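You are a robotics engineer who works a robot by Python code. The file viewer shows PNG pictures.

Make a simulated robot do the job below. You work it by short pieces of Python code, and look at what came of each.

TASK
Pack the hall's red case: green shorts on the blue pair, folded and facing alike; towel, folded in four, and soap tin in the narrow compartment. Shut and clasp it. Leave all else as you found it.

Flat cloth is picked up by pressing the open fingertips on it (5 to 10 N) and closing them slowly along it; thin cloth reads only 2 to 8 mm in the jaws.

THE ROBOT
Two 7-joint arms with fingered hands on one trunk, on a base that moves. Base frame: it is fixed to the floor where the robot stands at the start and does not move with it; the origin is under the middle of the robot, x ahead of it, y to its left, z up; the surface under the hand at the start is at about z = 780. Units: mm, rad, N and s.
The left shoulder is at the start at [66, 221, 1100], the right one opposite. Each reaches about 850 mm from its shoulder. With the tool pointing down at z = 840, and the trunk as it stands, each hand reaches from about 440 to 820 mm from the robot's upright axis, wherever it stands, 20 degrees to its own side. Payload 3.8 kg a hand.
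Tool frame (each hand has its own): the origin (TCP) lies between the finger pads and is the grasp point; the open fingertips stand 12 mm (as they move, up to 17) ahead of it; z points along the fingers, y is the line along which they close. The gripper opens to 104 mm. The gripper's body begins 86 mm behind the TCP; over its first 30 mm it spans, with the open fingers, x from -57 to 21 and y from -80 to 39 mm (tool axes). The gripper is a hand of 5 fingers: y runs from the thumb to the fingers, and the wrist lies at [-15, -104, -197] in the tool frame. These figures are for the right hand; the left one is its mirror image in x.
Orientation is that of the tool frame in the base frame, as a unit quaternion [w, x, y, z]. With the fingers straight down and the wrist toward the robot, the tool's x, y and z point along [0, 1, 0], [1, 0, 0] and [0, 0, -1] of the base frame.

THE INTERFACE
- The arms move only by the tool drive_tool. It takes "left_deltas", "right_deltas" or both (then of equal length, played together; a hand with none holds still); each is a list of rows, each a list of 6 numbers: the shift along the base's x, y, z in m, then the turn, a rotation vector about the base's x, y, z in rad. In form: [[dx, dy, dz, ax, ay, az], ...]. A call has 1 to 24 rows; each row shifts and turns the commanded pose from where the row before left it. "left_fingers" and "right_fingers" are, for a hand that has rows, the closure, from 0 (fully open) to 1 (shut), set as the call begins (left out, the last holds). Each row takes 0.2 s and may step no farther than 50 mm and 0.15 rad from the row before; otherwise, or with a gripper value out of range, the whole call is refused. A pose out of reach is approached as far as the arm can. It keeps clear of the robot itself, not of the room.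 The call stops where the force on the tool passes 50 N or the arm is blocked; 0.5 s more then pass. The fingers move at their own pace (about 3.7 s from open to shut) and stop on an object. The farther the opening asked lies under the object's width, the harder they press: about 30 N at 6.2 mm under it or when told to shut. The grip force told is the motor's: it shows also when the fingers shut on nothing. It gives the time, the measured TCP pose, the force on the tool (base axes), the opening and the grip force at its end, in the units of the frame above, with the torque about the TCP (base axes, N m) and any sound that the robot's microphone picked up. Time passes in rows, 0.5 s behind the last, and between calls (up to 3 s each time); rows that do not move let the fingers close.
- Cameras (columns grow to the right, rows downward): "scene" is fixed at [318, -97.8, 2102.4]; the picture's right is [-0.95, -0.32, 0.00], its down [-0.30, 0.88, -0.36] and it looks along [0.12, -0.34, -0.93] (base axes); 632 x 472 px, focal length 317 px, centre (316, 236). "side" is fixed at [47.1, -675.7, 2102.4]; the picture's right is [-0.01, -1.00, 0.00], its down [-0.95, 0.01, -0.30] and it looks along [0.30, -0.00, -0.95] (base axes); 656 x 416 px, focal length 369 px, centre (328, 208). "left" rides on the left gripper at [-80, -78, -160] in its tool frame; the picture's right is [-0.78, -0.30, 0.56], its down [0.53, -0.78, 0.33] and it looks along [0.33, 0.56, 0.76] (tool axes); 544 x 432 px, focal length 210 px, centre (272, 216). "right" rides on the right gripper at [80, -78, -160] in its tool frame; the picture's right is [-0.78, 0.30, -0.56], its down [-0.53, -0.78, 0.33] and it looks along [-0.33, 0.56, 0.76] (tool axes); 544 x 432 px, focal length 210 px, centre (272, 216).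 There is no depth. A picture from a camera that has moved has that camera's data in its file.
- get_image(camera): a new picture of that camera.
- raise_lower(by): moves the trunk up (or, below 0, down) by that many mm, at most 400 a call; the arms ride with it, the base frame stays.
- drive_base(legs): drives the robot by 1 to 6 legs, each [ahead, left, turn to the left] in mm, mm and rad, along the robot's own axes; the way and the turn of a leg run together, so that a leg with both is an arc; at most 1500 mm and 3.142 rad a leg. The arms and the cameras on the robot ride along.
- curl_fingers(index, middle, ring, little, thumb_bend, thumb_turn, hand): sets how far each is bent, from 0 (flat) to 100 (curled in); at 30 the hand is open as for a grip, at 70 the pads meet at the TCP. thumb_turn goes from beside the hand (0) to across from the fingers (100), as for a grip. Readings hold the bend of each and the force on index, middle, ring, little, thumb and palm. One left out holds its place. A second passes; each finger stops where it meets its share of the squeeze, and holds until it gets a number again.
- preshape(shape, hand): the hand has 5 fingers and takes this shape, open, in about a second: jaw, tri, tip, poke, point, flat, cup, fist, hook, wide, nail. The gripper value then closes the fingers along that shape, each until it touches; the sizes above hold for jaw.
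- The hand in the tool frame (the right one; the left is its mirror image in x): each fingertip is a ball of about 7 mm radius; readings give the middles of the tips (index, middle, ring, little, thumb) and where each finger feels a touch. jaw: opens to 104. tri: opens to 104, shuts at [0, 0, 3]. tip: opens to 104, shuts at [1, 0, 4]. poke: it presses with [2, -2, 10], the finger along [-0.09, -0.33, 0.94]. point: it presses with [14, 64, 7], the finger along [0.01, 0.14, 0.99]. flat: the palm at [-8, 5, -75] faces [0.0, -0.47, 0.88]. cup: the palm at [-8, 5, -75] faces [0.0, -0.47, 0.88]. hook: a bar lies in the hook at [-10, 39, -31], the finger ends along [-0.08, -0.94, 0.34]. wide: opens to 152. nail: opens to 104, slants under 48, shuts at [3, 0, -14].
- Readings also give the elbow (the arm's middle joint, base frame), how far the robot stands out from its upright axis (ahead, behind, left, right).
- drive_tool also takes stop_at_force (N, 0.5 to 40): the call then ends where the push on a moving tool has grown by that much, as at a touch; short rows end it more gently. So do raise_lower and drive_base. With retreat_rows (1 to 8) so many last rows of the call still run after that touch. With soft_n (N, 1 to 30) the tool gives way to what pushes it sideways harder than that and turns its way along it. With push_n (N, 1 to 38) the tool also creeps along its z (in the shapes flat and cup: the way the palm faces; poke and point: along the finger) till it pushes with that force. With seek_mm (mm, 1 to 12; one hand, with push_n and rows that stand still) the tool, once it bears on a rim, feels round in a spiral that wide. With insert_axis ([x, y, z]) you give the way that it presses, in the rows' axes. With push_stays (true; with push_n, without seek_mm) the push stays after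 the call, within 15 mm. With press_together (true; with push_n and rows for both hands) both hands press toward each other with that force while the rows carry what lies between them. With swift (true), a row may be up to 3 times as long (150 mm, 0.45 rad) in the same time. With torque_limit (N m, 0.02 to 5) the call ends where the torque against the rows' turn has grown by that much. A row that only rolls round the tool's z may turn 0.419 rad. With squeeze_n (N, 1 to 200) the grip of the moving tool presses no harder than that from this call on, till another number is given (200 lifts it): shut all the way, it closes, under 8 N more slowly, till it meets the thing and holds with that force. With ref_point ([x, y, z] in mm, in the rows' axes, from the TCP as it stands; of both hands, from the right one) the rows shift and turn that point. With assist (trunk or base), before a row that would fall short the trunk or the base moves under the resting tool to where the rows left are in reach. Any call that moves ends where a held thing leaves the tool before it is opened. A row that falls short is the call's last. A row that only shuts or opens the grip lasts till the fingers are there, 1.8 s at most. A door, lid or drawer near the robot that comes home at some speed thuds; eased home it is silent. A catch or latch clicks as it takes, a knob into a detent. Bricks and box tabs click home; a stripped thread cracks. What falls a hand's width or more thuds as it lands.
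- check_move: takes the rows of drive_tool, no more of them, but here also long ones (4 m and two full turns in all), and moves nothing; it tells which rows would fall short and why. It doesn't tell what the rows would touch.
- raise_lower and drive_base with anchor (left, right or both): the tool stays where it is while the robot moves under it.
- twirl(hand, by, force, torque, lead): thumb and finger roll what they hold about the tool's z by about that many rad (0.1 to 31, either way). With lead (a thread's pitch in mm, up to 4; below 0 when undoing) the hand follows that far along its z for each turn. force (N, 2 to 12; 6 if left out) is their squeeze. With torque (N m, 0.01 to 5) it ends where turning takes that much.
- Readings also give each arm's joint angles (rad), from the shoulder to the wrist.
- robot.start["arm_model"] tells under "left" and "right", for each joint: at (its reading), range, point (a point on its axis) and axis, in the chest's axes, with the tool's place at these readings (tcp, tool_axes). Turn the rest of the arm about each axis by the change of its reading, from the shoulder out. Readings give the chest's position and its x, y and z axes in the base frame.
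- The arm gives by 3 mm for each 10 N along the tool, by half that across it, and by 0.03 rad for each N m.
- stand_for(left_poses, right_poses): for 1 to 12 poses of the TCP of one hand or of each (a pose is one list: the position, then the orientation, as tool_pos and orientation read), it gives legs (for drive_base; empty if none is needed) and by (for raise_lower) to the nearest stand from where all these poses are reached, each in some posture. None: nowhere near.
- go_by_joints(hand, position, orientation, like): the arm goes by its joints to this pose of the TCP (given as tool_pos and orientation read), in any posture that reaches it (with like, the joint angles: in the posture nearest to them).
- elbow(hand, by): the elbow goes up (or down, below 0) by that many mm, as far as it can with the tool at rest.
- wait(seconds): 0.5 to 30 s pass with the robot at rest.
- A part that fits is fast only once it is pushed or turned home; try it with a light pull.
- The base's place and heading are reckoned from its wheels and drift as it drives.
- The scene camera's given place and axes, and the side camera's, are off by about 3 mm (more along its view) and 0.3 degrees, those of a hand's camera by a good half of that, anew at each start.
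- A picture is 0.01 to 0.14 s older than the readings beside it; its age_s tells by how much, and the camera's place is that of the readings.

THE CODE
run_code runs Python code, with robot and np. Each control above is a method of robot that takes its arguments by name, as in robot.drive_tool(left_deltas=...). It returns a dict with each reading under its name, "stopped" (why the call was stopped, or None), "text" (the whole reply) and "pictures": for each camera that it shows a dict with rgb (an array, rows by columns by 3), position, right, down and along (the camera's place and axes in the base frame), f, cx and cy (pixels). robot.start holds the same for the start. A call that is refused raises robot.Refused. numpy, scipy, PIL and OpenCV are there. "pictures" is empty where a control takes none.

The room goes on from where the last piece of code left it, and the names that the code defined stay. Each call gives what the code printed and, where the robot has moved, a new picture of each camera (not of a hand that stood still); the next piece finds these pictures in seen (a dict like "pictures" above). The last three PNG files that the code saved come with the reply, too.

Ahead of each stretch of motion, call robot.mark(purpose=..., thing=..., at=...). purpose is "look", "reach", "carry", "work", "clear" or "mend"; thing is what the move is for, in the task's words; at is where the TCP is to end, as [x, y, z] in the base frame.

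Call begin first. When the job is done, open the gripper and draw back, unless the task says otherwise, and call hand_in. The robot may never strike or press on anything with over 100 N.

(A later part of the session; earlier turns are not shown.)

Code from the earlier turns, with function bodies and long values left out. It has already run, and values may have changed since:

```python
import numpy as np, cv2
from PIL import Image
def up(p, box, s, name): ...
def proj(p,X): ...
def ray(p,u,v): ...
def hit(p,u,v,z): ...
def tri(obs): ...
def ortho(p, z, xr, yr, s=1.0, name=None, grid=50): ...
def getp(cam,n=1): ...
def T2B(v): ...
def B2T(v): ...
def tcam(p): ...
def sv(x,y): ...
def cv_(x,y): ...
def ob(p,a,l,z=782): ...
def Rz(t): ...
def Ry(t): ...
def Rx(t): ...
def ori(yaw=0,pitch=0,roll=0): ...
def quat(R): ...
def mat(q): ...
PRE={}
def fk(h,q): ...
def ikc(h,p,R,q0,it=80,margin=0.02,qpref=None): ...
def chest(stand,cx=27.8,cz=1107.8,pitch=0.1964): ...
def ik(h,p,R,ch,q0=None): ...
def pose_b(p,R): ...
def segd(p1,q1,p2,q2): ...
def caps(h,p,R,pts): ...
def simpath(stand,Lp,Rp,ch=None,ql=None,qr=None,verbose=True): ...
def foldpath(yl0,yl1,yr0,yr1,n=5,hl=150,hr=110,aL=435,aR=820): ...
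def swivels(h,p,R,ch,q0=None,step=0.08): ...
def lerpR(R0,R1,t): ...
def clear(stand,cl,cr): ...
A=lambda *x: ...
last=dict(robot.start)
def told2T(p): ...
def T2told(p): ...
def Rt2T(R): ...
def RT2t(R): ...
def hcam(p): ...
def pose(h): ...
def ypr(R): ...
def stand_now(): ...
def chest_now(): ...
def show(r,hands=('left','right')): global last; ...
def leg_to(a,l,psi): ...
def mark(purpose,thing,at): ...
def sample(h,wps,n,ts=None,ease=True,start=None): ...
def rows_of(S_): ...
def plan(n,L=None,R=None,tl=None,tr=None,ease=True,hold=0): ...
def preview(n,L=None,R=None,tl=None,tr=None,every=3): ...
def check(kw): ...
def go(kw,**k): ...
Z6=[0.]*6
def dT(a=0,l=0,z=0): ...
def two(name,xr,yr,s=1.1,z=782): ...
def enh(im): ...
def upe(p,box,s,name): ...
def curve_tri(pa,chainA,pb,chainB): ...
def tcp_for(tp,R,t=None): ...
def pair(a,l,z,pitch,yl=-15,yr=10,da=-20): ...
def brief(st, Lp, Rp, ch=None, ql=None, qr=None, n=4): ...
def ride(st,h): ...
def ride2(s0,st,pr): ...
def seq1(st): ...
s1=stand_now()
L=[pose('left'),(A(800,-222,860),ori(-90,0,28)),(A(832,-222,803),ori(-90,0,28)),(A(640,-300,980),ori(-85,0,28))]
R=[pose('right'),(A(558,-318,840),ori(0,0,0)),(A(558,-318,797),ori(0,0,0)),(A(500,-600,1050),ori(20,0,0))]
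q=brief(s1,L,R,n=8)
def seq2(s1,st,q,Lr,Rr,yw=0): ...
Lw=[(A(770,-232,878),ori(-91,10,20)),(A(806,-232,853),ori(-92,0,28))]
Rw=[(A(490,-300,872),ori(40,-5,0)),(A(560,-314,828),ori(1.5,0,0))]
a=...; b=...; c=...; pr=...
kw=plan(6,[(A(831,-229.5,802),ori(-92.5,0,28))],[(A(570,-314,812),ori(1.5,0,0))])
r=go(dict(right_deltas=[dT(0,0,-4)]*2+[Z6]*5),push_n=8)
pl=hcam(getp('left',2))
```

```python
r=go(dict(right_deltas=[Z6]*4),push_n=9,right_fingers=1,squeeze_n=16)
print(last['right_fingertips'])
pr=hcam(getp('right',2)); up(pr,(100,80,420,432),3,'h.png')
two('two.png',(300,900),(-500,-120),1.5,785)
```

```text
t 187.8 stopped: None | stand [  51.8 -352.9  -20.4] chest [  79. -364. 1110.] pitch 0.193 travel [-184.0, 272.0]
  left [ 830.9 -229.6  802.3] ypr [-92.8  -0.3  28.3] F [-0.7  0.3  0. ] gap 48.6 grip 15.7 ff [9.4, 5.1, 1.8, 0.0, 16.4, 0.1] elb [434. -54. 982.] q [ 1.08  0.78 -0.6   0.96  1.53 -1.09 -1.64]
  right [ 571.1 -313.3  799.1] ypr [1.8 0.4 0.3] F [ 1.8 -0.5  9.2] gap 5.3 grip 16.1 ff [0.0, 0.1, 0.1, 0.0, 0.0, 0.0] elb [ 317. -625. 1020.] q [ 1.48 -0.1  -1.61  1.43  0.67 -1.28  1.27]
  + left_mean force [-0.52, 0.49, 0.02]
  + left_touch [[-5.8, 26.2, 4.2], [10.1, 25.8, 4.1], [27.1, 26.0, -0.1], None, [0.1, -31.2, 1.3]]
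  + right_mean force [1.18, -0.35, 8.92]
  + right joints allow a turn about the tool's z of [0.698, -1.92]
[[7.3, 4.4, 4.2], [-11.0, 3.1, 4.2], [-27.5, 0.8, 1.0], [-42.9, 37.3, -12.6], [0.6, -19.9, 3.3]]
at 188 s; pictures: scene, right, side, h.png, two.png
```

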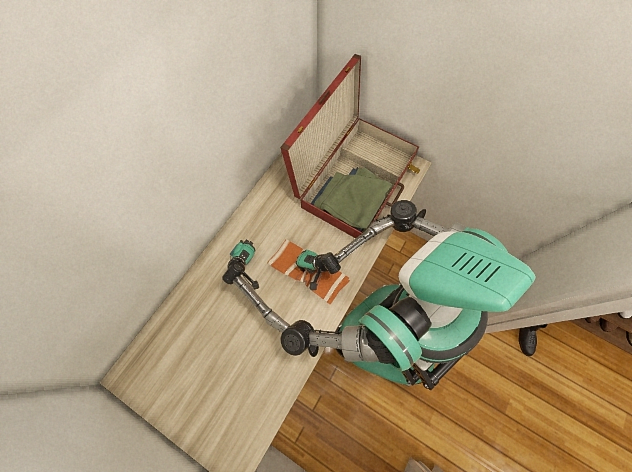

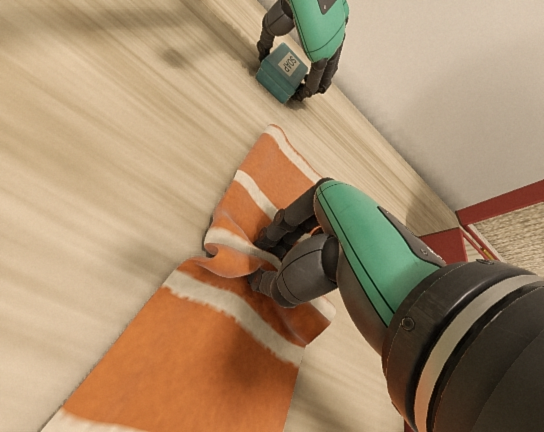

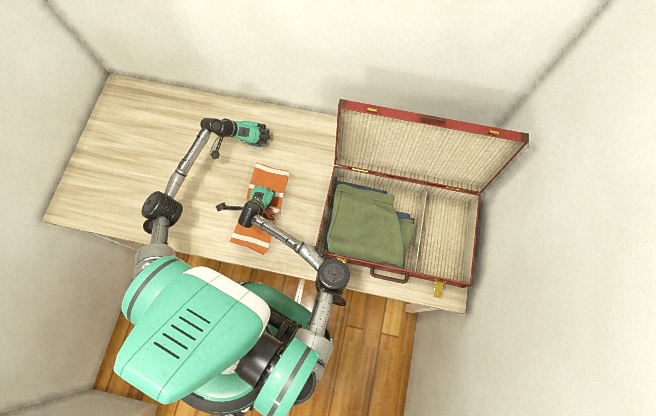

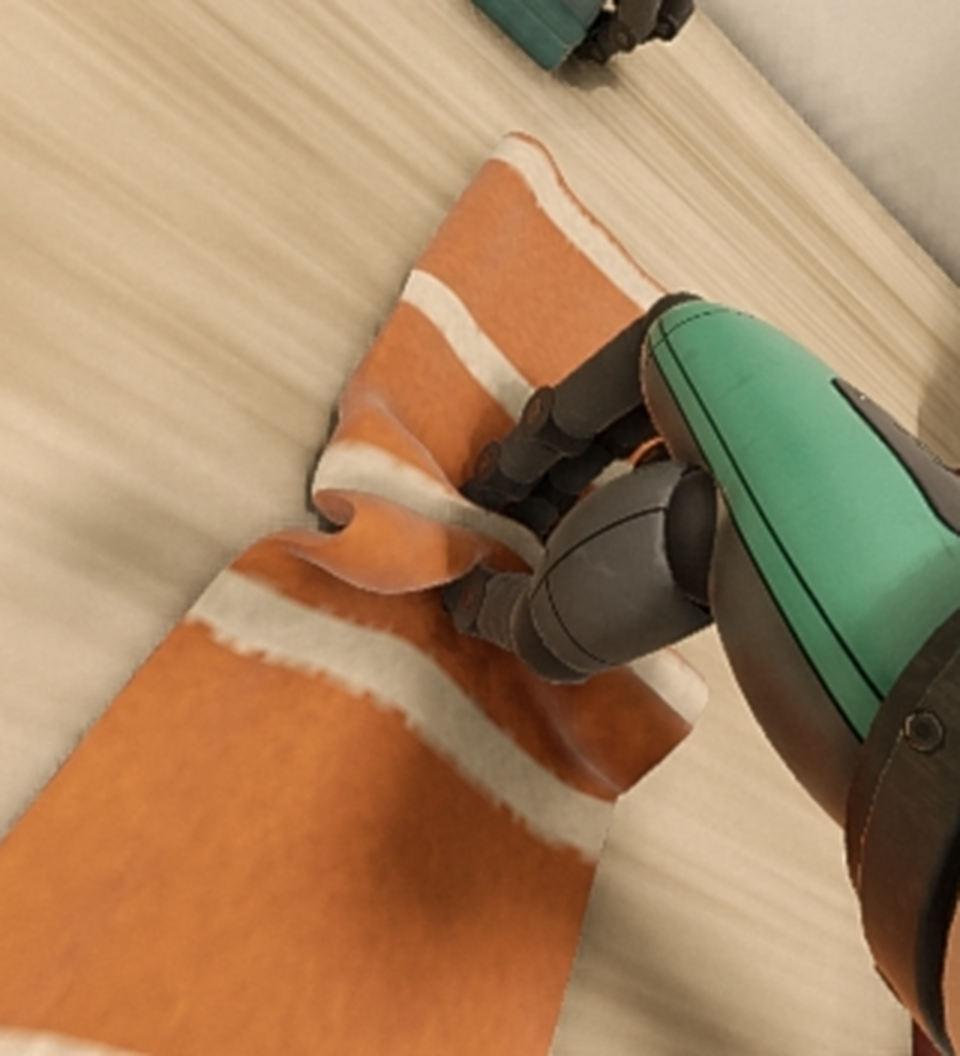

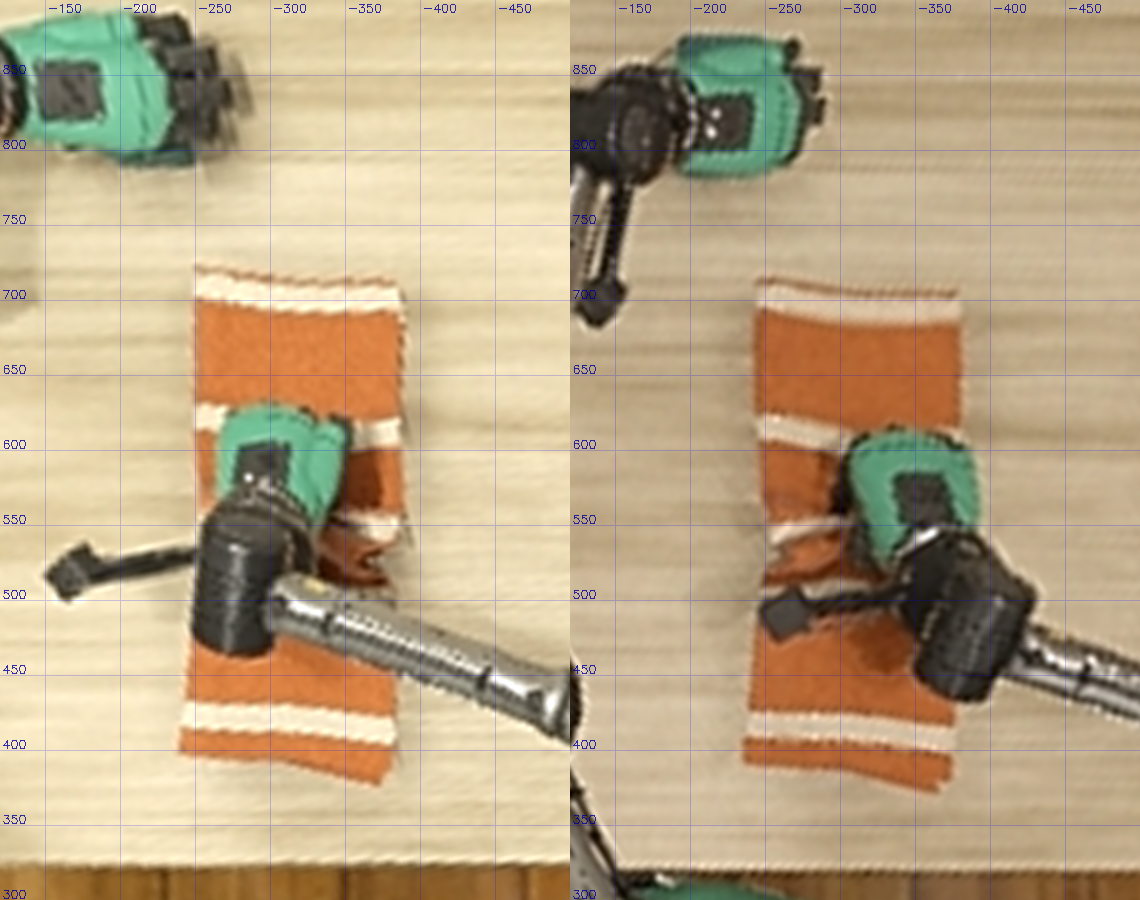

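```python
s1=stand_now()
def follow(h,st,path,q,n=6,ch=None):
    ch=ch or chest(st); out=[]
    for i in range(len(path)):
        for t in (np.linspace(0,1,n+1)[1:] if i else [1]):
            j=max(i-1,0); p=path[j][0]+(path[i][0]-path[j][0])*t; R_=lerpR(path[j][1],path[i][1],t)
            q,e,r_,pts=ik(h,p,R_,ch,q); out.append((e+300*r_,pts[3],q.copy()))
    return q,out
Rp=[pose('right'),(A(562,-318,1000),ori(1,0,0)),(A(560,-480,1055),ori(15,0,0)),(A(560,-660,1055),ori(15,0,0))]
qr,out=follow('right',s1,Rp,np.array(last['right_joint angles']))
print(out[-1])
sw=swivels('right',*Rp[-1],chest(s1),qr)
for q_,pts in sw[::3]: print(pts[3].round(),q_.round(2))
for dz in (0,-120,-200):
    z0=out[-1][1][2]+dz
    q0=min(sw,key=lambda s:abs(s[1][3][2]-z0))[0]
    for st in [(105,-470,-30),(105,-490,-33),(105,-510,-35),(105,-530,-35),(105,-550,-35)]:
        r0=ride2(s1,st,Rp[-1])
        R=[r0,(A(470,-995,1040),ori(0,0,0)),(A(445,-995,960),ori(0,-5,0)),(A(595,-995,820),ori(0,-25,0)),(A(600,-995,900),ori(0,-10,0)),(A(380,-995,950),ori(0,25,0))]
        _,o=follow('right',st,R,q0)
        print(dz,st,'ride',r0[0].round(),'maxerr',round(max(x[0] for x in o)),'wall',round(min(x[1][1] for x in o)+1108-72),'minq4',round(min(x[2][3] for x in o),2),'elb z',round(min(x[1][2] for x in o)))
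```

```text
(np.float64(0.007366630990592713), array([ 204.14867972, -824.6211605 , 1090.00074834]), array([ 1.65592055,  0.69405247, -0.98027744,  1.63889511,  1.34043136, -1.46895612,  0.24773807]))
[ 144. -756. 1313.] [ 2.78  0.5  -2.53  1.64  2.46 -0.67 -0.05]
[ 145. -774. 1296.] [ 2.72  0.57 -2.42  1.64  2.3  -0.73  0.04]
[ 147. -790. 1277.] [ 2.64  0.64 -2.3   1.64  2.16 -0.8   0.12]
[ 150. -805. 1256.] [ 2.54  0.7  -2.16  1.64  2.03 -0.87  0.17]
[ 155. -816. 1235.] [ 2.43  0.74 -2.01  1.64  1.92 -0.95  0.22]
[ 160. -825. 1212.] [ 2.31  0.77 -1.85  1.64  1.81 -1.03  0.24]
[ 167. -831. 1190.] [ 2.19  0.79 -1.69  1.64  1.72 -1.11  0.26]
[ 174. -834. 1167.] [ 2.06  0.79 -1.52  1.64  1.63 -1.19  0.27]
[ 182. -835. 1145.] [ 1.94  0.78 -1.36  1.64  1.55 -1.27  0.27]
[ 191. -833. 1121.] [ 1.81  0.76 -1.19  1.64  1.46 -1.35  0.27]
[ 201. -827. 1098.] [ 1.69  0.71 -1.03  1.64  1.37 -1.44  0.25]
[ 212. -818. 1074.] [ 1.58  0.65 -0.88  1.64  1.28 -1.53  0.23]
[ 224. -805. 1051.] [ 1.49  0.58 -0.73  1.64  1.17 -1.62  0.2 ]
[ 236. -787. 1029.] [ 1.41  0.48 -0.59  1.64  1.06 -1.72  0.15]
[ 249. -765. 1010.] [ 1.34  0.38 -0.47  1.64  0.94 -1.81  0.09]
[ 262. -740.  995.] [ 1.29  0.27 -0.35  1.64  0.8  -1.89  0.02]
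[ 273. -713.  983.] [ 1.25  0.16 -0.24  1.64  0.66 -1.96 -0.06]
0 (105, -470, -30) ride [ 555. -857. 1055.] maxerr 0 wall 49 minq4 0.37 elb z 1038
0 (105, -490, -33) ride [ 534. -900. 1055.] maxerr 0 wall 33 minq4 0.3 elb z 1036
0 (105, -510, -35) ride [ 519. -935. 1055.] maxerr 0 wall 16 minq4 0.36 elb z 1034
0 (105, -530, -35) ride [ 519. -955. 1055.] maxerr 0 wall -3 minq4 0.57 elb z 1033
0 (105, -550, -35) ride [ 519. -975. 1055.] maxerr 0 wall -23 minq4 0.69 elb z 1033
-120 (105, -470, -30) ride [ 555. -857. 1055.] maxerr 0 wall 122 minq4 0.37 elb z 845
-120 (105, -490, -33) ride [ 534. -900. 1055.] maxerr 0 wall 111 minq4 0.3 elb z 843
-120 (105, -510, -35) ride [ 519. -935. 1055.] maxerr 0 wall 98 minq4 0.36 elb z 841
-120 (105, -530, -35) ride [ 519. -955. 1055.] maxerr 0 wall 80 minq4 0.57 elb z 840
-120 (105, -550, -35) ride [ 519. -975. 1055.] maxerr 0 wall 60 minq4 0.69 elb z 842
-200 (105, -470, -30) ride [ 555. -857. 1055.] maxerr 0 wall 122 minq4 0.37 elb z 845
-200 (105, -490, -33) ride [ 534. -900. 1055.] maxerr 0 wall 111 minq4 0.3 elb z 843
-200 (105, -510, -35) ride [ 519. -935. 1055.] maxerr 0 wall 98 minq4 0.36 elb z 841
-200 (105, -530, -35) ride [ 519. -955. 1055.] maxerr 0 wall 80 minq4 0.57 elb z 840
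-200 (105, -550, -35) ride [ 519. -975. 1055.] maxerr 0 wall 60 minq4 0.69 elb z 842
at 188 s; pictures: none, as the robot has not moved
```

```python
Lp=[pose('left'),(A(815,-230,860),ori(-92,0,28)),(A(660,-330,985),ori(-85,0,28))]
ql,outl=follow('left',s1,Lp,np.array(last['left_joint angles']))
for dz in (-40,-60,-80):
    z0=out[-1][1][2]+dz
    q0=min(sw,key=lambda s:abs(s[1][3][2]-z0))[0]
    for st in [(105,-510,-36),(105,-525,-35),(105,-540,-34),(105,-540,-37)]:
        r0=ride2(s1,st,Rp[-1]); l0=ride2(s1,st,Lp[-1])
        R=[r0,(A(470,-995,1040),ori(0,0,0)),(A(445,-995,960),ori(0,-5,0)),(A(595,-995,820),ori(0,-25,0)),(A(600,-995,900),ori(0,-10,0)),(A(380,-995,950),ori(0,25,0))]
        _,o=follow('right',st,R,q0)
        _,ol=follow('left',st,[l0,(A(640,-995,930),ori(-92,0,28)),(A(680,-1000,808),ori(-92,0,28))],ql)
        print(dz,st,'ride',r0[0].round(),l0[0].round(),'maxerr',round(max(x[0] for x in o)),'wall',round(min(x[1][1] for x in o)+1108-72),'minq4',round(min(x[2][3] for x in o),2),'elb z',round(min(x[1][2] for x in o)),'q6',round(min(x[2][5] for x in o),2),'| L err',round(max(x[0] for x in ol)),'q4',round(ol[-1][2][3],2))
print(PRE['right'][7])
```

```text
-40 (105, -510, -36) ride [ 512. -942. 1055.] [ 697. -651.  985.] maxerr 2 wall 30 minq4 0.19 elb z 987 q6 -1.62 | L err 0 q4 0.38
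-40 (105, -525, -35) ride [ 519. -950. 1055.] [ 699. -656.  985.] maxerr 0 wall 13 minq4 0.53 elb z 986 q6 -1.62 | L err 0 q4 0.57
-40 (105, -540, -34) ride [ 527. -958. 1055.] [ 702. -661.  985.] maxerr 0 wall -3 minq4 0.69 elb z 986 q6 -1.62 | L err 0 q4 0.7
-40 (105, -540, -37) ride [ 504. -979. 1055.] [ 694. -692.  985.] maxerr 0 wall 3 minq4 0.5 elb z 983 q6 -1.62 | L err 0 q4 0.83
-60 (105, -510, -36) ride [ 512. -942. 1055.] [ 697. -651.  985.] maxerr 2 wall 42 minq4 0.19 elb z 955 q6 -1.72 | L err 0 q4 0.38
-60 (105, -525, -35) ride [ 519. -950. 1055.] [ 699. -656.  985.] maxerr 0 wall 27 minq4 0.53 elb z 955 q6 -1.72 | L err 0 q4 0.57
-60 (105, -540, -34) ride [ 527. -958. 1055.] [ 702. -661.  985.] maxerr 0 wall 11 minq4 0.69 elb z 954 q6 -1.73 | L err 0 q4 0.7
-60 (105, -540, -37) ride [ 504. -979. 1055.] [ 694. -692.  985.] maxerr 0 wall 17 minq4 0.5 elb z 950 q6 -1.72 | L err 0 q4 0.83
-80 (105, -510, -36) ride [ 512. -942. 1055.] [ 697. -651.  985.] maxerr 2 wall 58 minq4 0.19 elb z 905 q6 -1.81 | L err 0 q4 0.38
-80 (105, -525, -35) ride [ 519. -950. 1055.] [ 699. -656.  985.] maxerr 0 wall 44 minq4 0.53 elb z 903 q6 -1.82 | L err 0 q4 0.57
-80 (105, -540, -34) ride [ 527. -958. 1055.] [ 702. -661.  985.] maxerr 0 wall 30 minq4 0.69 elb z 901 q6 -1.84 | L err 0 q4 0.7
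-80 (105, -540, -37) ride [ 504. -979. 1055.] [ 694. -692.  985.] maxerr 0 wall 35 minq4 0.5 elb z 904 q6 -1.82 | L err 0 q4 0.83
[[-1.15192  2.96706]
 [-0.40143  2.56563]
 [-2.56563  2.56563]
 [ 0.03491  2.51327]
 [-2.86234  2.86234]
 [-2.00713  2.00713]
 [-3.00197  3.00197]]
at 188 s; pictures: none, as the robot has not moved
```

```python
for st in [(105,-450,-20),(105,-465,-22),(110,-465,-18),(120,-455,-12),(130,-450,-6),(105,-475,-26),(140,-440,0)]:
    r0=ride2(s1,st,Rp[-1]); l0=ride2(s1,st,Lp[-1])
    R=[r0,(A(470,-995,1040),ori(0,0,0)),(A(445,-995,960),ori(0,-5,0)),(A(595,-995,820),ori(0,-25,0)),(A(600,-995,900),ori(0,-10,0)),(A(400,-970,950),ori(0,25,0))]
    q2,o=follow('right',st,R,qr)
    print(st,'ride',r0[0].round(),l0[0].round(),'maxerr',round(max(x[0] for x in o)),'wall by seg',[round(min(x[1][1] for x in o[1+6*i:7+6*i])+1108-72) for i in range(5)],round(o[0][1][1]+1108-72),'minq4',round(min(x[2][3] for x in o),2),'elb z',round(min(x[1][2] for x in o)),'q6',round(min(x[2][5] for x in o),2))
```

```text
(105, -450, -20) ride [ 615. -753. 1055.] [ 713. -423.  985.] maxerr 0 wall by seg [62, 63, 63, 94, 65] 115 minq4 0.8 elb z 1038 q6 -1.47
(105, -465, -22) ride [ 604. -786. 1055.] [ 714. -459.  985.] maxerr 0 wall by seg [48, 48, 49, 83, 52] 95 minq4 0.81 elb z 1037 q6 -1.47
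(110, -465, -18) ride [ 631. -750. 1055.] [ 717. -417.  985.] maxerr 0 wall by seg [47, 50, 48, 72, 49] 106 minq4 0.98 elb z 1033 q6 -1.47
(120, -455, -12) ride [ 668. -684. 1055.] [ 718. -343.  985.] maxerr 0 wall by seg [57, 73, 58, 69, 59] 137 minq4 1.15 elb z 1034 q6 -1.48
(130, -450, -6) ride [ 699. -621. 1055.] [ 713. -276.  985.] maxerr 3 wall by seg [68, 99, 66, 68, 67] 167 minq4 1.29 elb z 1050 q6 -1.48
(105, -475, -26) ride [ 581. -830. 1055.] [ 713. -511.  985.] maxerr 0 wall by seg [40, 40, 42, 83, 44] 77 minq4 0.7 elb z 1039 q6 -1.47
(140, -440, 0) ride [ 723. -551. 1055.] [ 702. -206.  985.] maxerr 60 wall by seg [83, 129, 82, 82, 90] 207 minq4 1.38 elb z 1081 q6 -1.48
at 188 s; pictures: none, as the robot has not moved
```

```python
Lw=[(A(822,-230,850),ori(-92.5,0,28)),(A(740,-250,935),ori(-90,0,28)),(A(640,-290,975),ori(-88,0,28))]
Rw=[(A(570,-314,900),ori(1.5,0,0)),(A(566,-330,1005),ori(2,0,0)),(A(545,-440,1062),ori(3,0,0))]
kw=plan(18,Lw,Rw,tl=[0.2,0.6,1],tr=[0.33,0.65,1]); r=check(kw)
preview(18,Lw,Rw,tl=[0.2,0.6,1],tr=[0.33,0.65,1],every=3)
```

```text
check: every row is in reach
left fingertips at the last pose, as now bent (base frame): [[541.0, -453.0, 968.0], [555.0, -456.0, 976.0], [568.0, -459.0, 987.0], [576.0, -455.0, 1005.0], [557.0, -390.0, 971.0]]
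right fingertips at the last pose, as now bent (base frame): [[429.0, -543.0, 1053.0], [426.0, -561.0, 1053.0], [420.0, -577.0, 1056.0], [453.0, -598.0, 1068.0], [403.0, -546.0, 1054.0]]
[ 827. -230.  832.] [ 571. -313.  835.] err 0 0 elb [433. -45. 990.] [ 321. -627. 1036.] {'arms': (106, 'elbow', 'cam'), 'wallL': (456, 'elbow'), 'wallR': (409, 'elbow'), 'table': (138, 'cam'), 'torso': (173, 'elbow')} 
     [ 1.1   0.81 -0.6   1.03  1.52 -1.13 -1.57] [ 1.53 -0.1  -1.56  1.46  0.73 -1.34  1.24]
[ 810. -232.  873.] [ 570. -314.  889.] err 0 0 elb [426. -25. 999.] [ 326. -628. 1060.] {'arms': (127, 'fore', 'cam'), 'wallL': (436, 'elbow'), 'wallR': (408, 'elbow'), 'table': (147, 'elbow'), 'torso': (176, 'elbow')} 
     [ 1.09  0.89 -0.58  1.19  1.52 -1.16 -1.44] [ 1.61 -0.1  -1.48  1.49  0.8  -1.43  1.21]
[ 764. -243.  918.] [ 568. -319.  960.] err 0 0 elb [ 405.   11. 1011.] [ 328. -630. 1092.] {'arms': (98, 'hand', 'fing'), 'wallL': (400, 'elbow'), 'wallR': (406, 'elbow'), 'table': (159, 'elbow'), 'torso': (179, 'elbow')} 
     [ 1.02  1.03 -0.55  1.5   1.52 -1.16 -1.2 ] [ 1.71 -0.1  -1.36  1.5   0.9  -1.52  1.15]
[ 716. -258.  949.] [ 564. -337. 1017.] err 0 0 elb [ 387.   36. 1026.] [ 326. -641. 1117.] {'arms': (64, 'hand', 'fing'), 'wallL': (375, 'elbow'), 'wallR': (395, 'elbow'), 'table': (174, 'elbow'), 'torso': (186, 'elbow')} 
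     [ 0.97  1.15 -0.51  1.75  1.52 -1.15 -0.99] [ 1.78 -0.07 -1.27  1.51  0.98 -1.59  1.09]
[ 672. -276.  967.] [ 555. -389. 1048.] err 0 0 elb [ 375.   51. 1039.] [ 314. -683. 1124.] {'arms': (65, 'fing', 'fing'), 'wallL': (360, 'elbow'), 'wallR': (353, 'elbow'), 'table': (187, 'elbow'), 'torso': (206, 'wrist')} 
     [ 0.94  1.23 -0.49  1.94  1.5  -1.14 -0.81] [ 1.8   0.08 -1.2   1.62  1.05 -1.64  1.03]
[ 640. -290.  975.] [ 545. -440. 1062.] err 0 0 elb [ 368.   58. 1047.] [ 297. -723. 1122.] {'arms': (84, 'fing', 'fing'), 'wallL': (353, 'elbow'), 'wallR': (313, 'elbow'), 'table': (195, 'elbow'), 'torso': (208, 'wrist')} 
     [ 0.93  1.27 -0.48  2.07  1.48 -1.13 -0.69] [ 1.79  0.23 -1.15  1.72  1.1  -1.65  0.96]
at 188 s; pictures: scene, side
```

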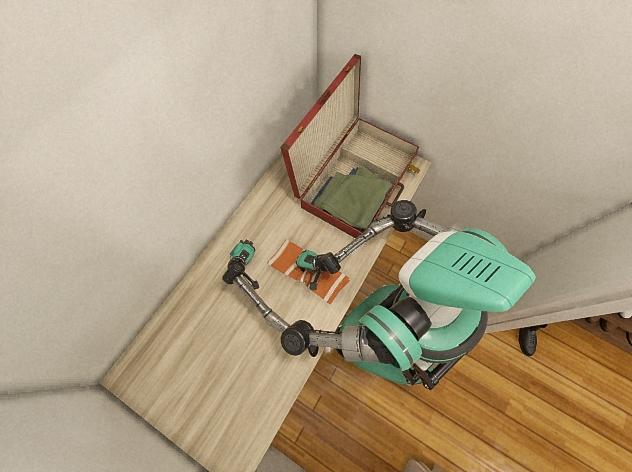

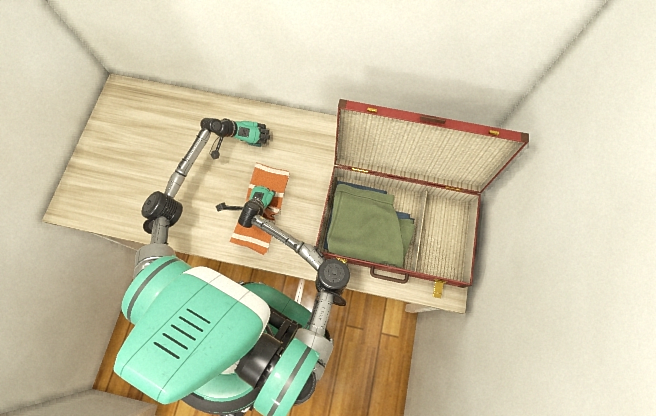

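```python
Lw=[(A(824,-230,845),ori(-92.5,0,28)),(A(760,-232,915),ori(-91,0,28)),(A(670,-240,955),ori(-90,0,28))]
Rw=[(A(570,-314,900),ori(1.5,0,0)),(A(566,-330,1005),ori(2,0,0)),(A(545,-440,1062),ori(2,0,0))]
kw=plan(18,Lw,Rw,tl=[0.22,0.62,1],tr=[0.33,0.65,1]); r=check(kw)
if 'every row is in reach' in r['text']:
    mark('carry','towel',(595,-995,820))
    r=go(kw)
    print(last['right_fingertips'])
    ps=getp('side',3); pc=getp('scene',3)
    a=np.array(Image.fromarray(ps['rgb'][90:280,200:360]).resize((800,950),Image.LANCZOS)); b=np.array(Image.fromarray(pc['rgb'][150:340,230:390]).resize((800,950),Image.LANCZOS))
    Image.fromarray(np.hstack([a,b])).save('h.png')
```

```text
check: every row is in reach
left fingertips at the last pose, as now bent (base frame): [[581.0, -410.0, 948.0], [594.0, -414.0, 956.0], [607.0, -417.0, 967.0], [616.0, -414.0, 985.0], [599.0, -348.0, 951.0]]
right fingertips at the last pose, as now bent (base frame): [[429.0, -543.0, 1053.0], [426.0, -561.0, 1053.0], [420.0, -577.0, 1056.0], [452.0, -598.0, 1068.0], [403.0, -545.0, 1054.0]]
t 190.5 stopped: stopped in row 12 (left hand): the held thing left the tool; the commanded pose is now the measured one | stand [  51.8 -352.9  -20.4] chest [  79. -364. 1109.] pitch 0.195 travel [-184.0, 273.0]
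  left [ 748.7 -232.9  922.2] ypr [-90.6   0.1  27.9] F [-0.5  0.2  0.1] gap 23.6 grip 0.1 ff [0.0, 0.0, 0.1, 0.1, 0.1, 0.1] elb [ 393.   28. 1019.] q [ 0.98  1.12 -0.54  1.58  1.57 -1.14 -1.18]
  right [ 563.6 -333.4 1005.4] ypr [ 1.5 -0.3  0.1] F [-0.3 -0.2 -0.6] gap 3.6 grip 16.2 ff [0.1, 0.0, 0.0, 0.0, 0.2, 0.1] elb [ 318. -646. 1172.] q [ 2.   -0.03 -1.5   1.51  1.21 -1.4   1.21]
  + left joints allow a turn about the tool's z of [2.269, -2.094]
  + right joints allow a turn about the tool's z of [0.873, -1.92]
  + stopped in row 12 (left hand) the held thing left the tool; the commanded pose is now the measured one
[[6.6, 3.7, 4.0], [-11.6, 3.1, 4.1], [-27.5, 0.8, 1.0], [-42.7, 29.5, -11.5], [0.6, -19.9, 3.3]]
at 191 s; pictures: scene, right, left, side, h.png
```

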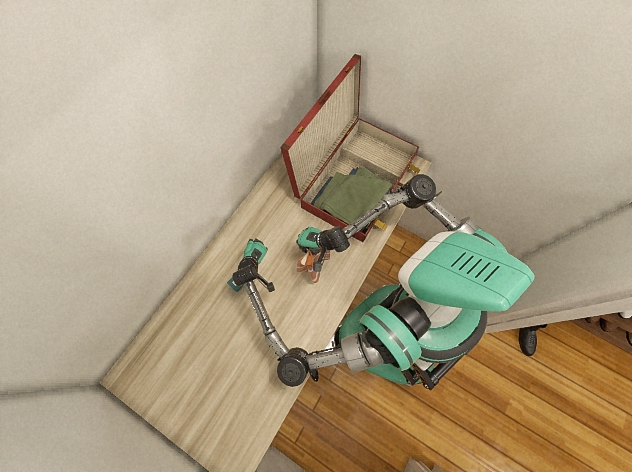

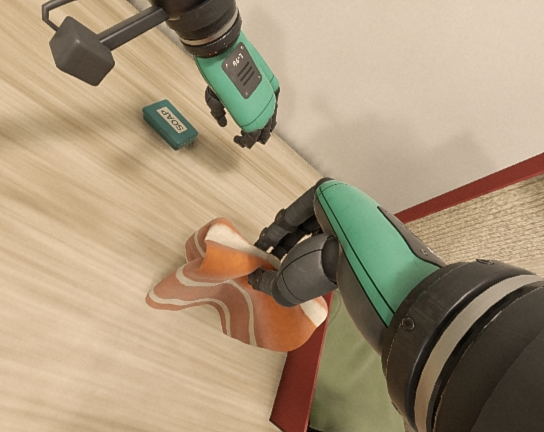

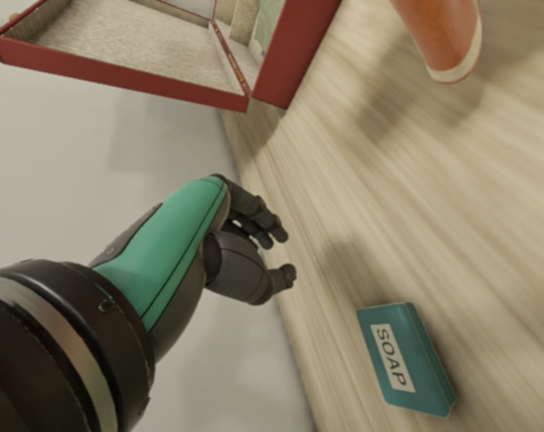

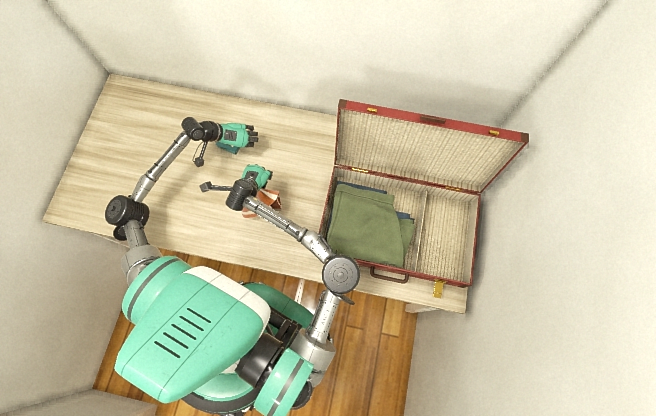

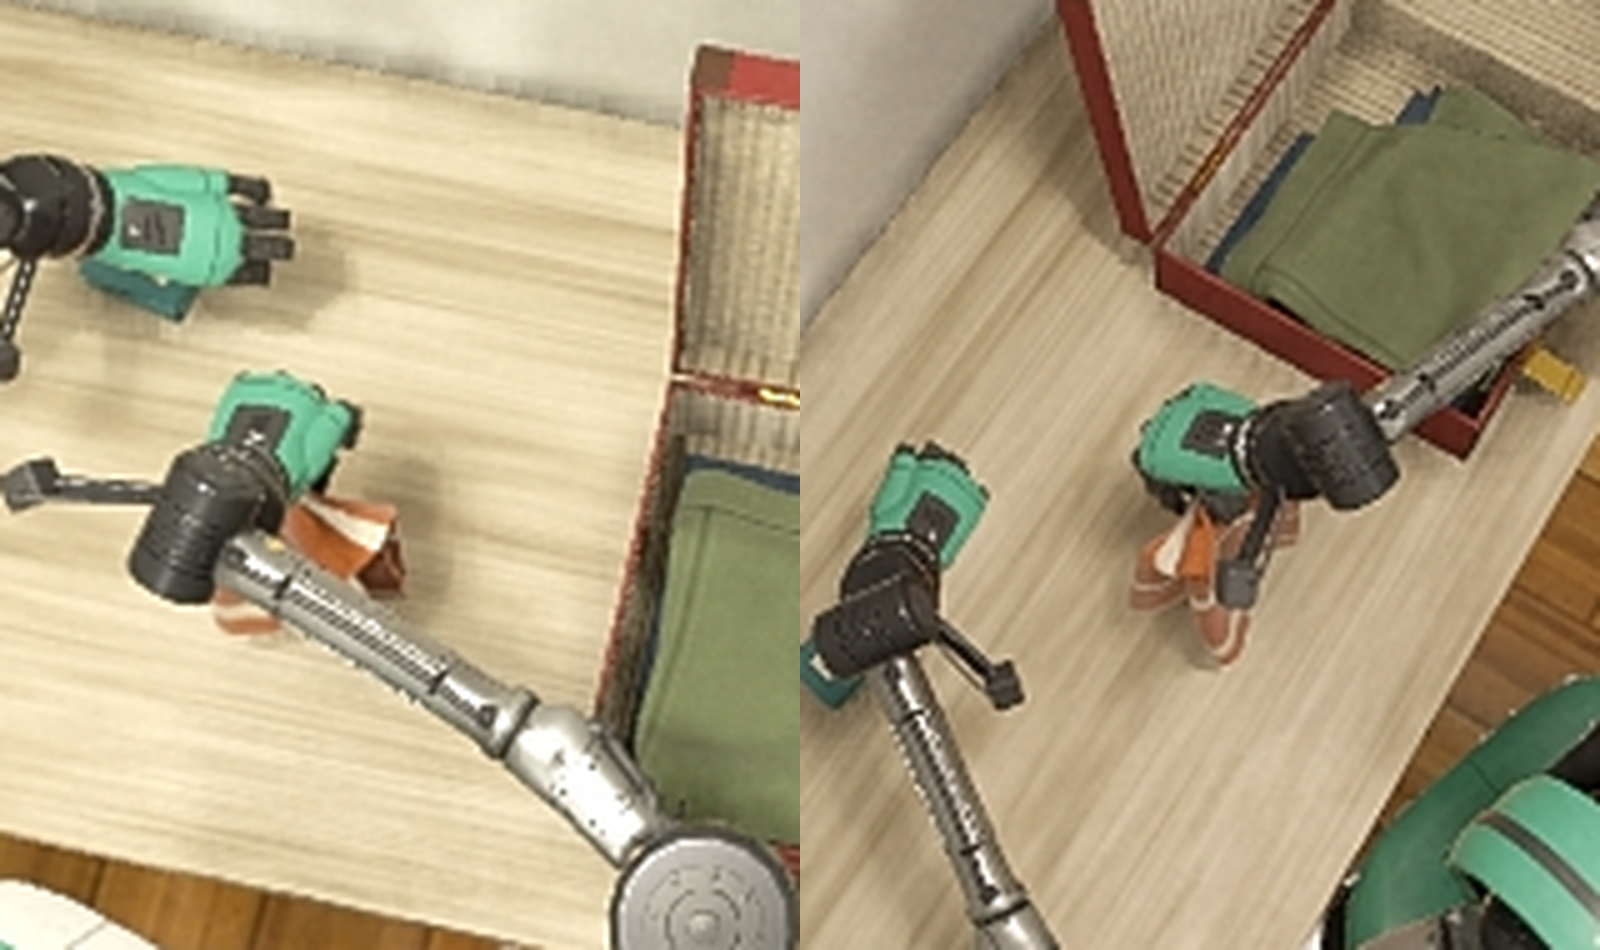

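```python
pl=hcam(getp('left',3)); pr=hcam(getp('right',3))
a=ortho(pl,784,(640,880),(-260,-40),3,None,20); b=ortho(pl,816,(640,880),(-260,-40),3,None,20); c=ortho(pr,812,(640,880),(-260,-40),3,None,20)
Image.fromarray(np.hstack([a,b,c])).save('o.png')
up(pr,(120,180,360,380),5,'h.png')
s1=stand_now()
for st in [(105,-540,-37),(105,-560,-40),(105,-580,-40),(105,-560,-48),(105,-600,-50),(90,-600,-60)]:
    _,ol=follow('left',st,[(ride2(s1,st,(A(620,-260,960),ori(-60,0,0)))),(A(640,-995,930),ori(-90,0,0)),(A(672,-1000,806),ori(-90,0,0))],np.array(last['left_joint angles']))
    print(st,'L err',round(max(x[0] for x in ol)),'q',ol[-1][2].round(2),'elb',ol[-1][1].round())
```

```text
(105, -540, -37) L err 25 q [ 1.58 -0.23 -1.02  0.05  1.43 -0.94 -0.84] elb [ 458. -642. 1063.]
(105, -560, -40) L err 0 q [ 1.41  0.07 -0.9   0.58  1.18 -1.03 -0.59] elb [ 511. -617. 1016.]
(105, -580, -40) L err 0 q [ 1.35  0.18 -0.91  0.78  1.17 -1.06 -0.51] elb [ 526. -608.  999.]
(105, -560, -48) L err 0 q [ 1.28  0.37 -0.86  0.94  1.15 -1.07 -0.41] elb [ 549. -597.  987.]
(105, -600, -50) L err 0 q [ 1.17  0.58 -0.83  1.21  1.17 -1.1  -0.33] elb [ 569. -590.  972.]
(90, -600, -60) L err 0 q [ 1.02  0.87 -0.72  1.37  1.25 -1.07 -0.29] elb [ 579. -585.  978.]
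at 194 s; pictures: o.png, h.png
```

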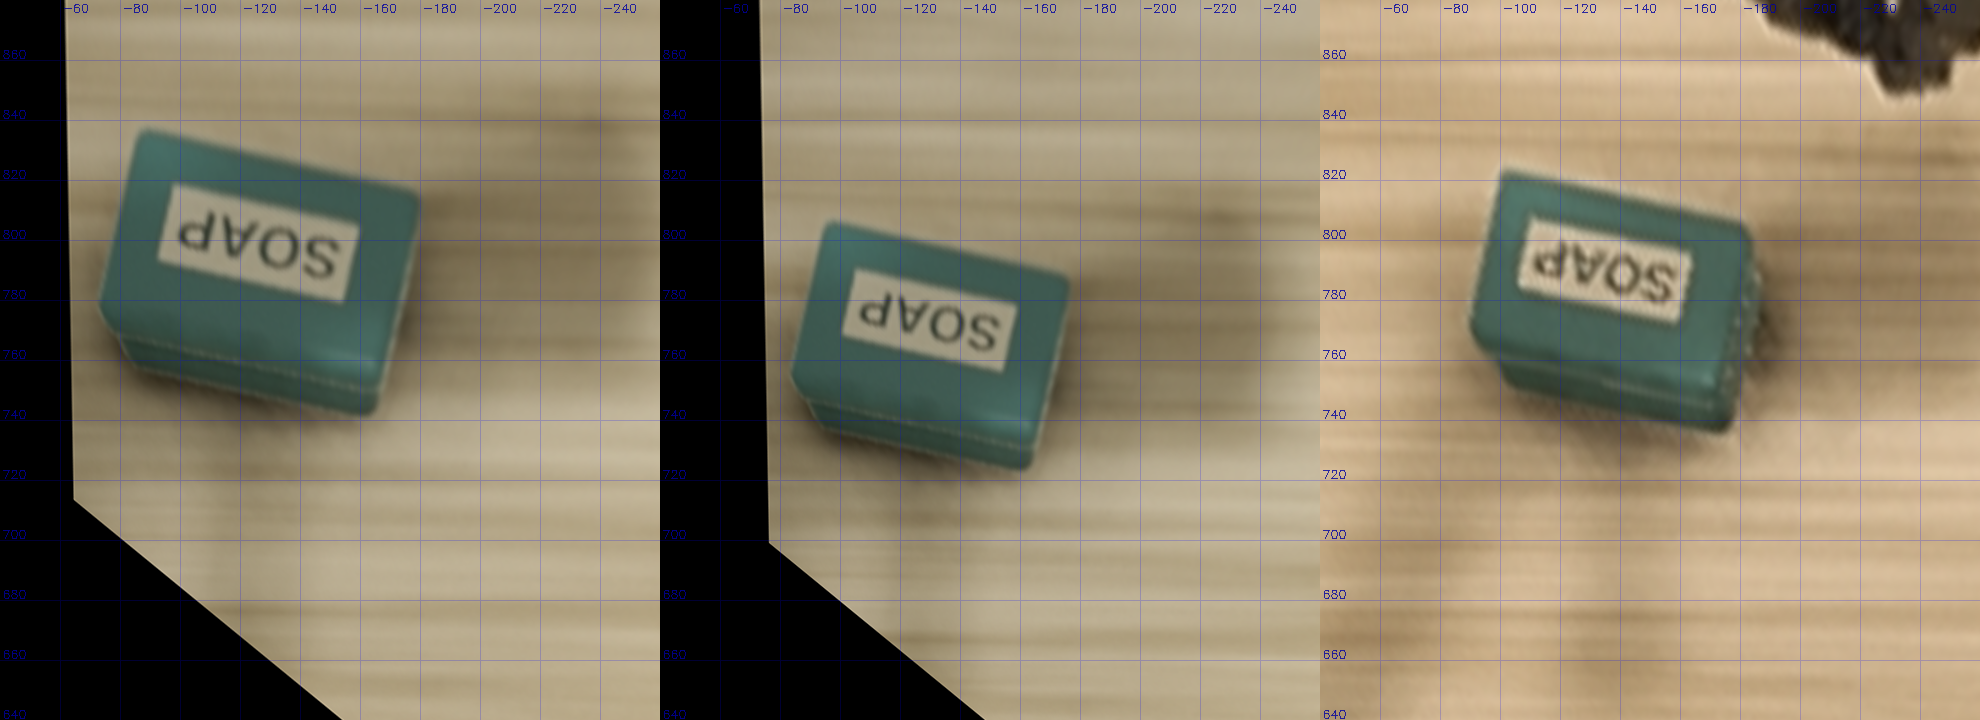

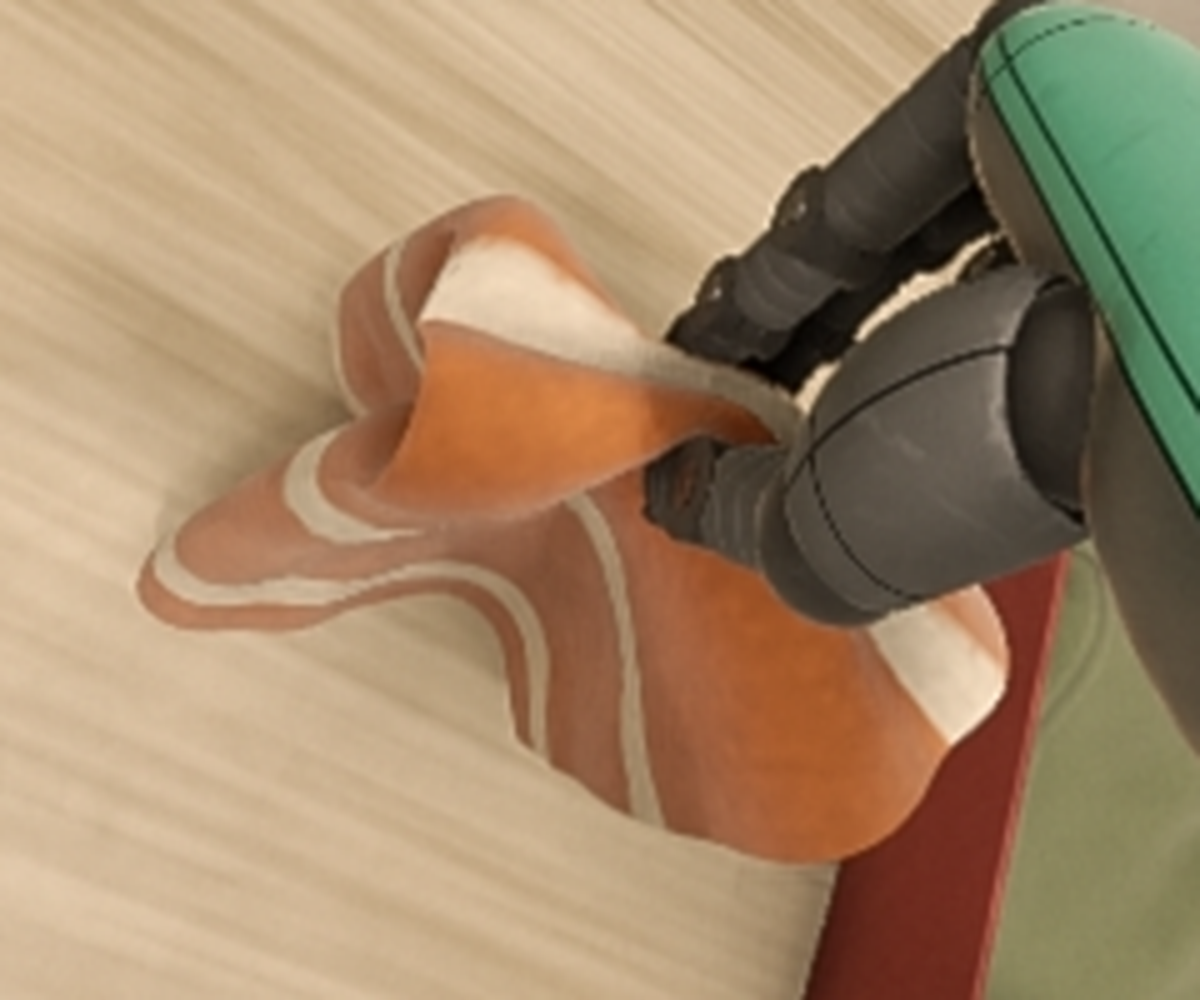

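```python
def U(x,y): return (120+x/5,180+y/5)
for nm,(x,y) in dict(nl=(137,580),nl2=(200,630),n3=(330,612),mid=(430,595),n5=(495,650),n6=(517,738),fl=(335,340),fl2=(350,412)).items():
    print(nm,[hit(pr,*U(x,y),z).round() for z in (836,850)])
ps=tcam(getp('side',4)); pc=tcam(getp('scene',4))
a=ortho(pc,840,(440,690),(-460,-210),3,None,25); b=ortho(ps,840,(440,690),(-460,-210),3,None,25); c=ortho(pr,840,(440,690),(-460,-210),3,None,25)
Image.fromarray(np.hstack([a,b,c])).save('o.png')
d=ortho(pl,840,(440,690),(-460,-210),3,'o2.png',25)
```

```text
nl [array([ 507., -275.,  836.]), array([ 506., -274.,  850.])]
nl2 [array([ 502., -295.,  836.]), array([ 501., -293.,  850.])]
n3 [array([ 519., -323.,  836.]), array([ 517., -320.,  850.])]
mid [array([ 534., -346.,  836.]), array([ 532., -342.,  850.])]
n5 [array([ 528., -371.,  836.]), array([ 526., -366.,  850.])]
n6 [array([ 510., -389.,  836.]), array([ 509., -383.,  850.])]
fl [array([ 584., -284.,  836.]), array([ 580., -283.,  850.])]
fl2 [array([ 568., -299.,  836.]), array([ 565., -297.,  850.])]
at 196 s; pictures: o2.png
```

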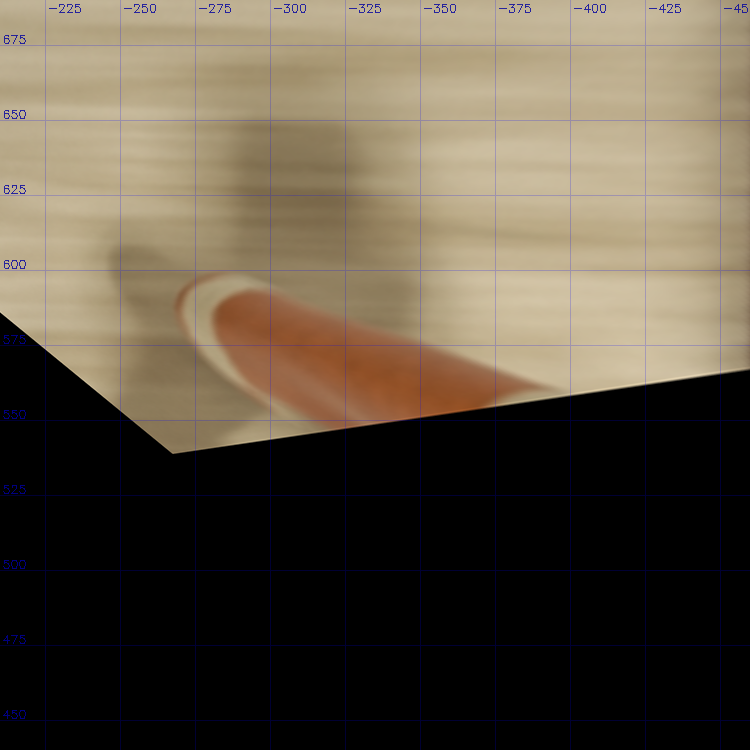

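View /tmp/o.png

```text
The path /tmp/o.png does not exist. Please provide a valid path.
```

```python
import os; print(os.getcwd())
Image.fromarray(np.hstack([a,b,c])).save('o3.png')
```

```text
/workdir/runs/start0
at 196 s; pictures: none, as the robot has not moved
```

```python
a=ortho(pc,840,(440,690),(-460,-210),2.6,None,25); b=ortho(ps,840,(440,690),(-460,-210),2.6,None,25); c=ortho(pr,840,(440,690),(-460,-210),2.6,None,25)
Image.fromarray(np.hstack([a,b,c])).save('hang.png')
```

```text
at 196 s; pictures: hang.png
```

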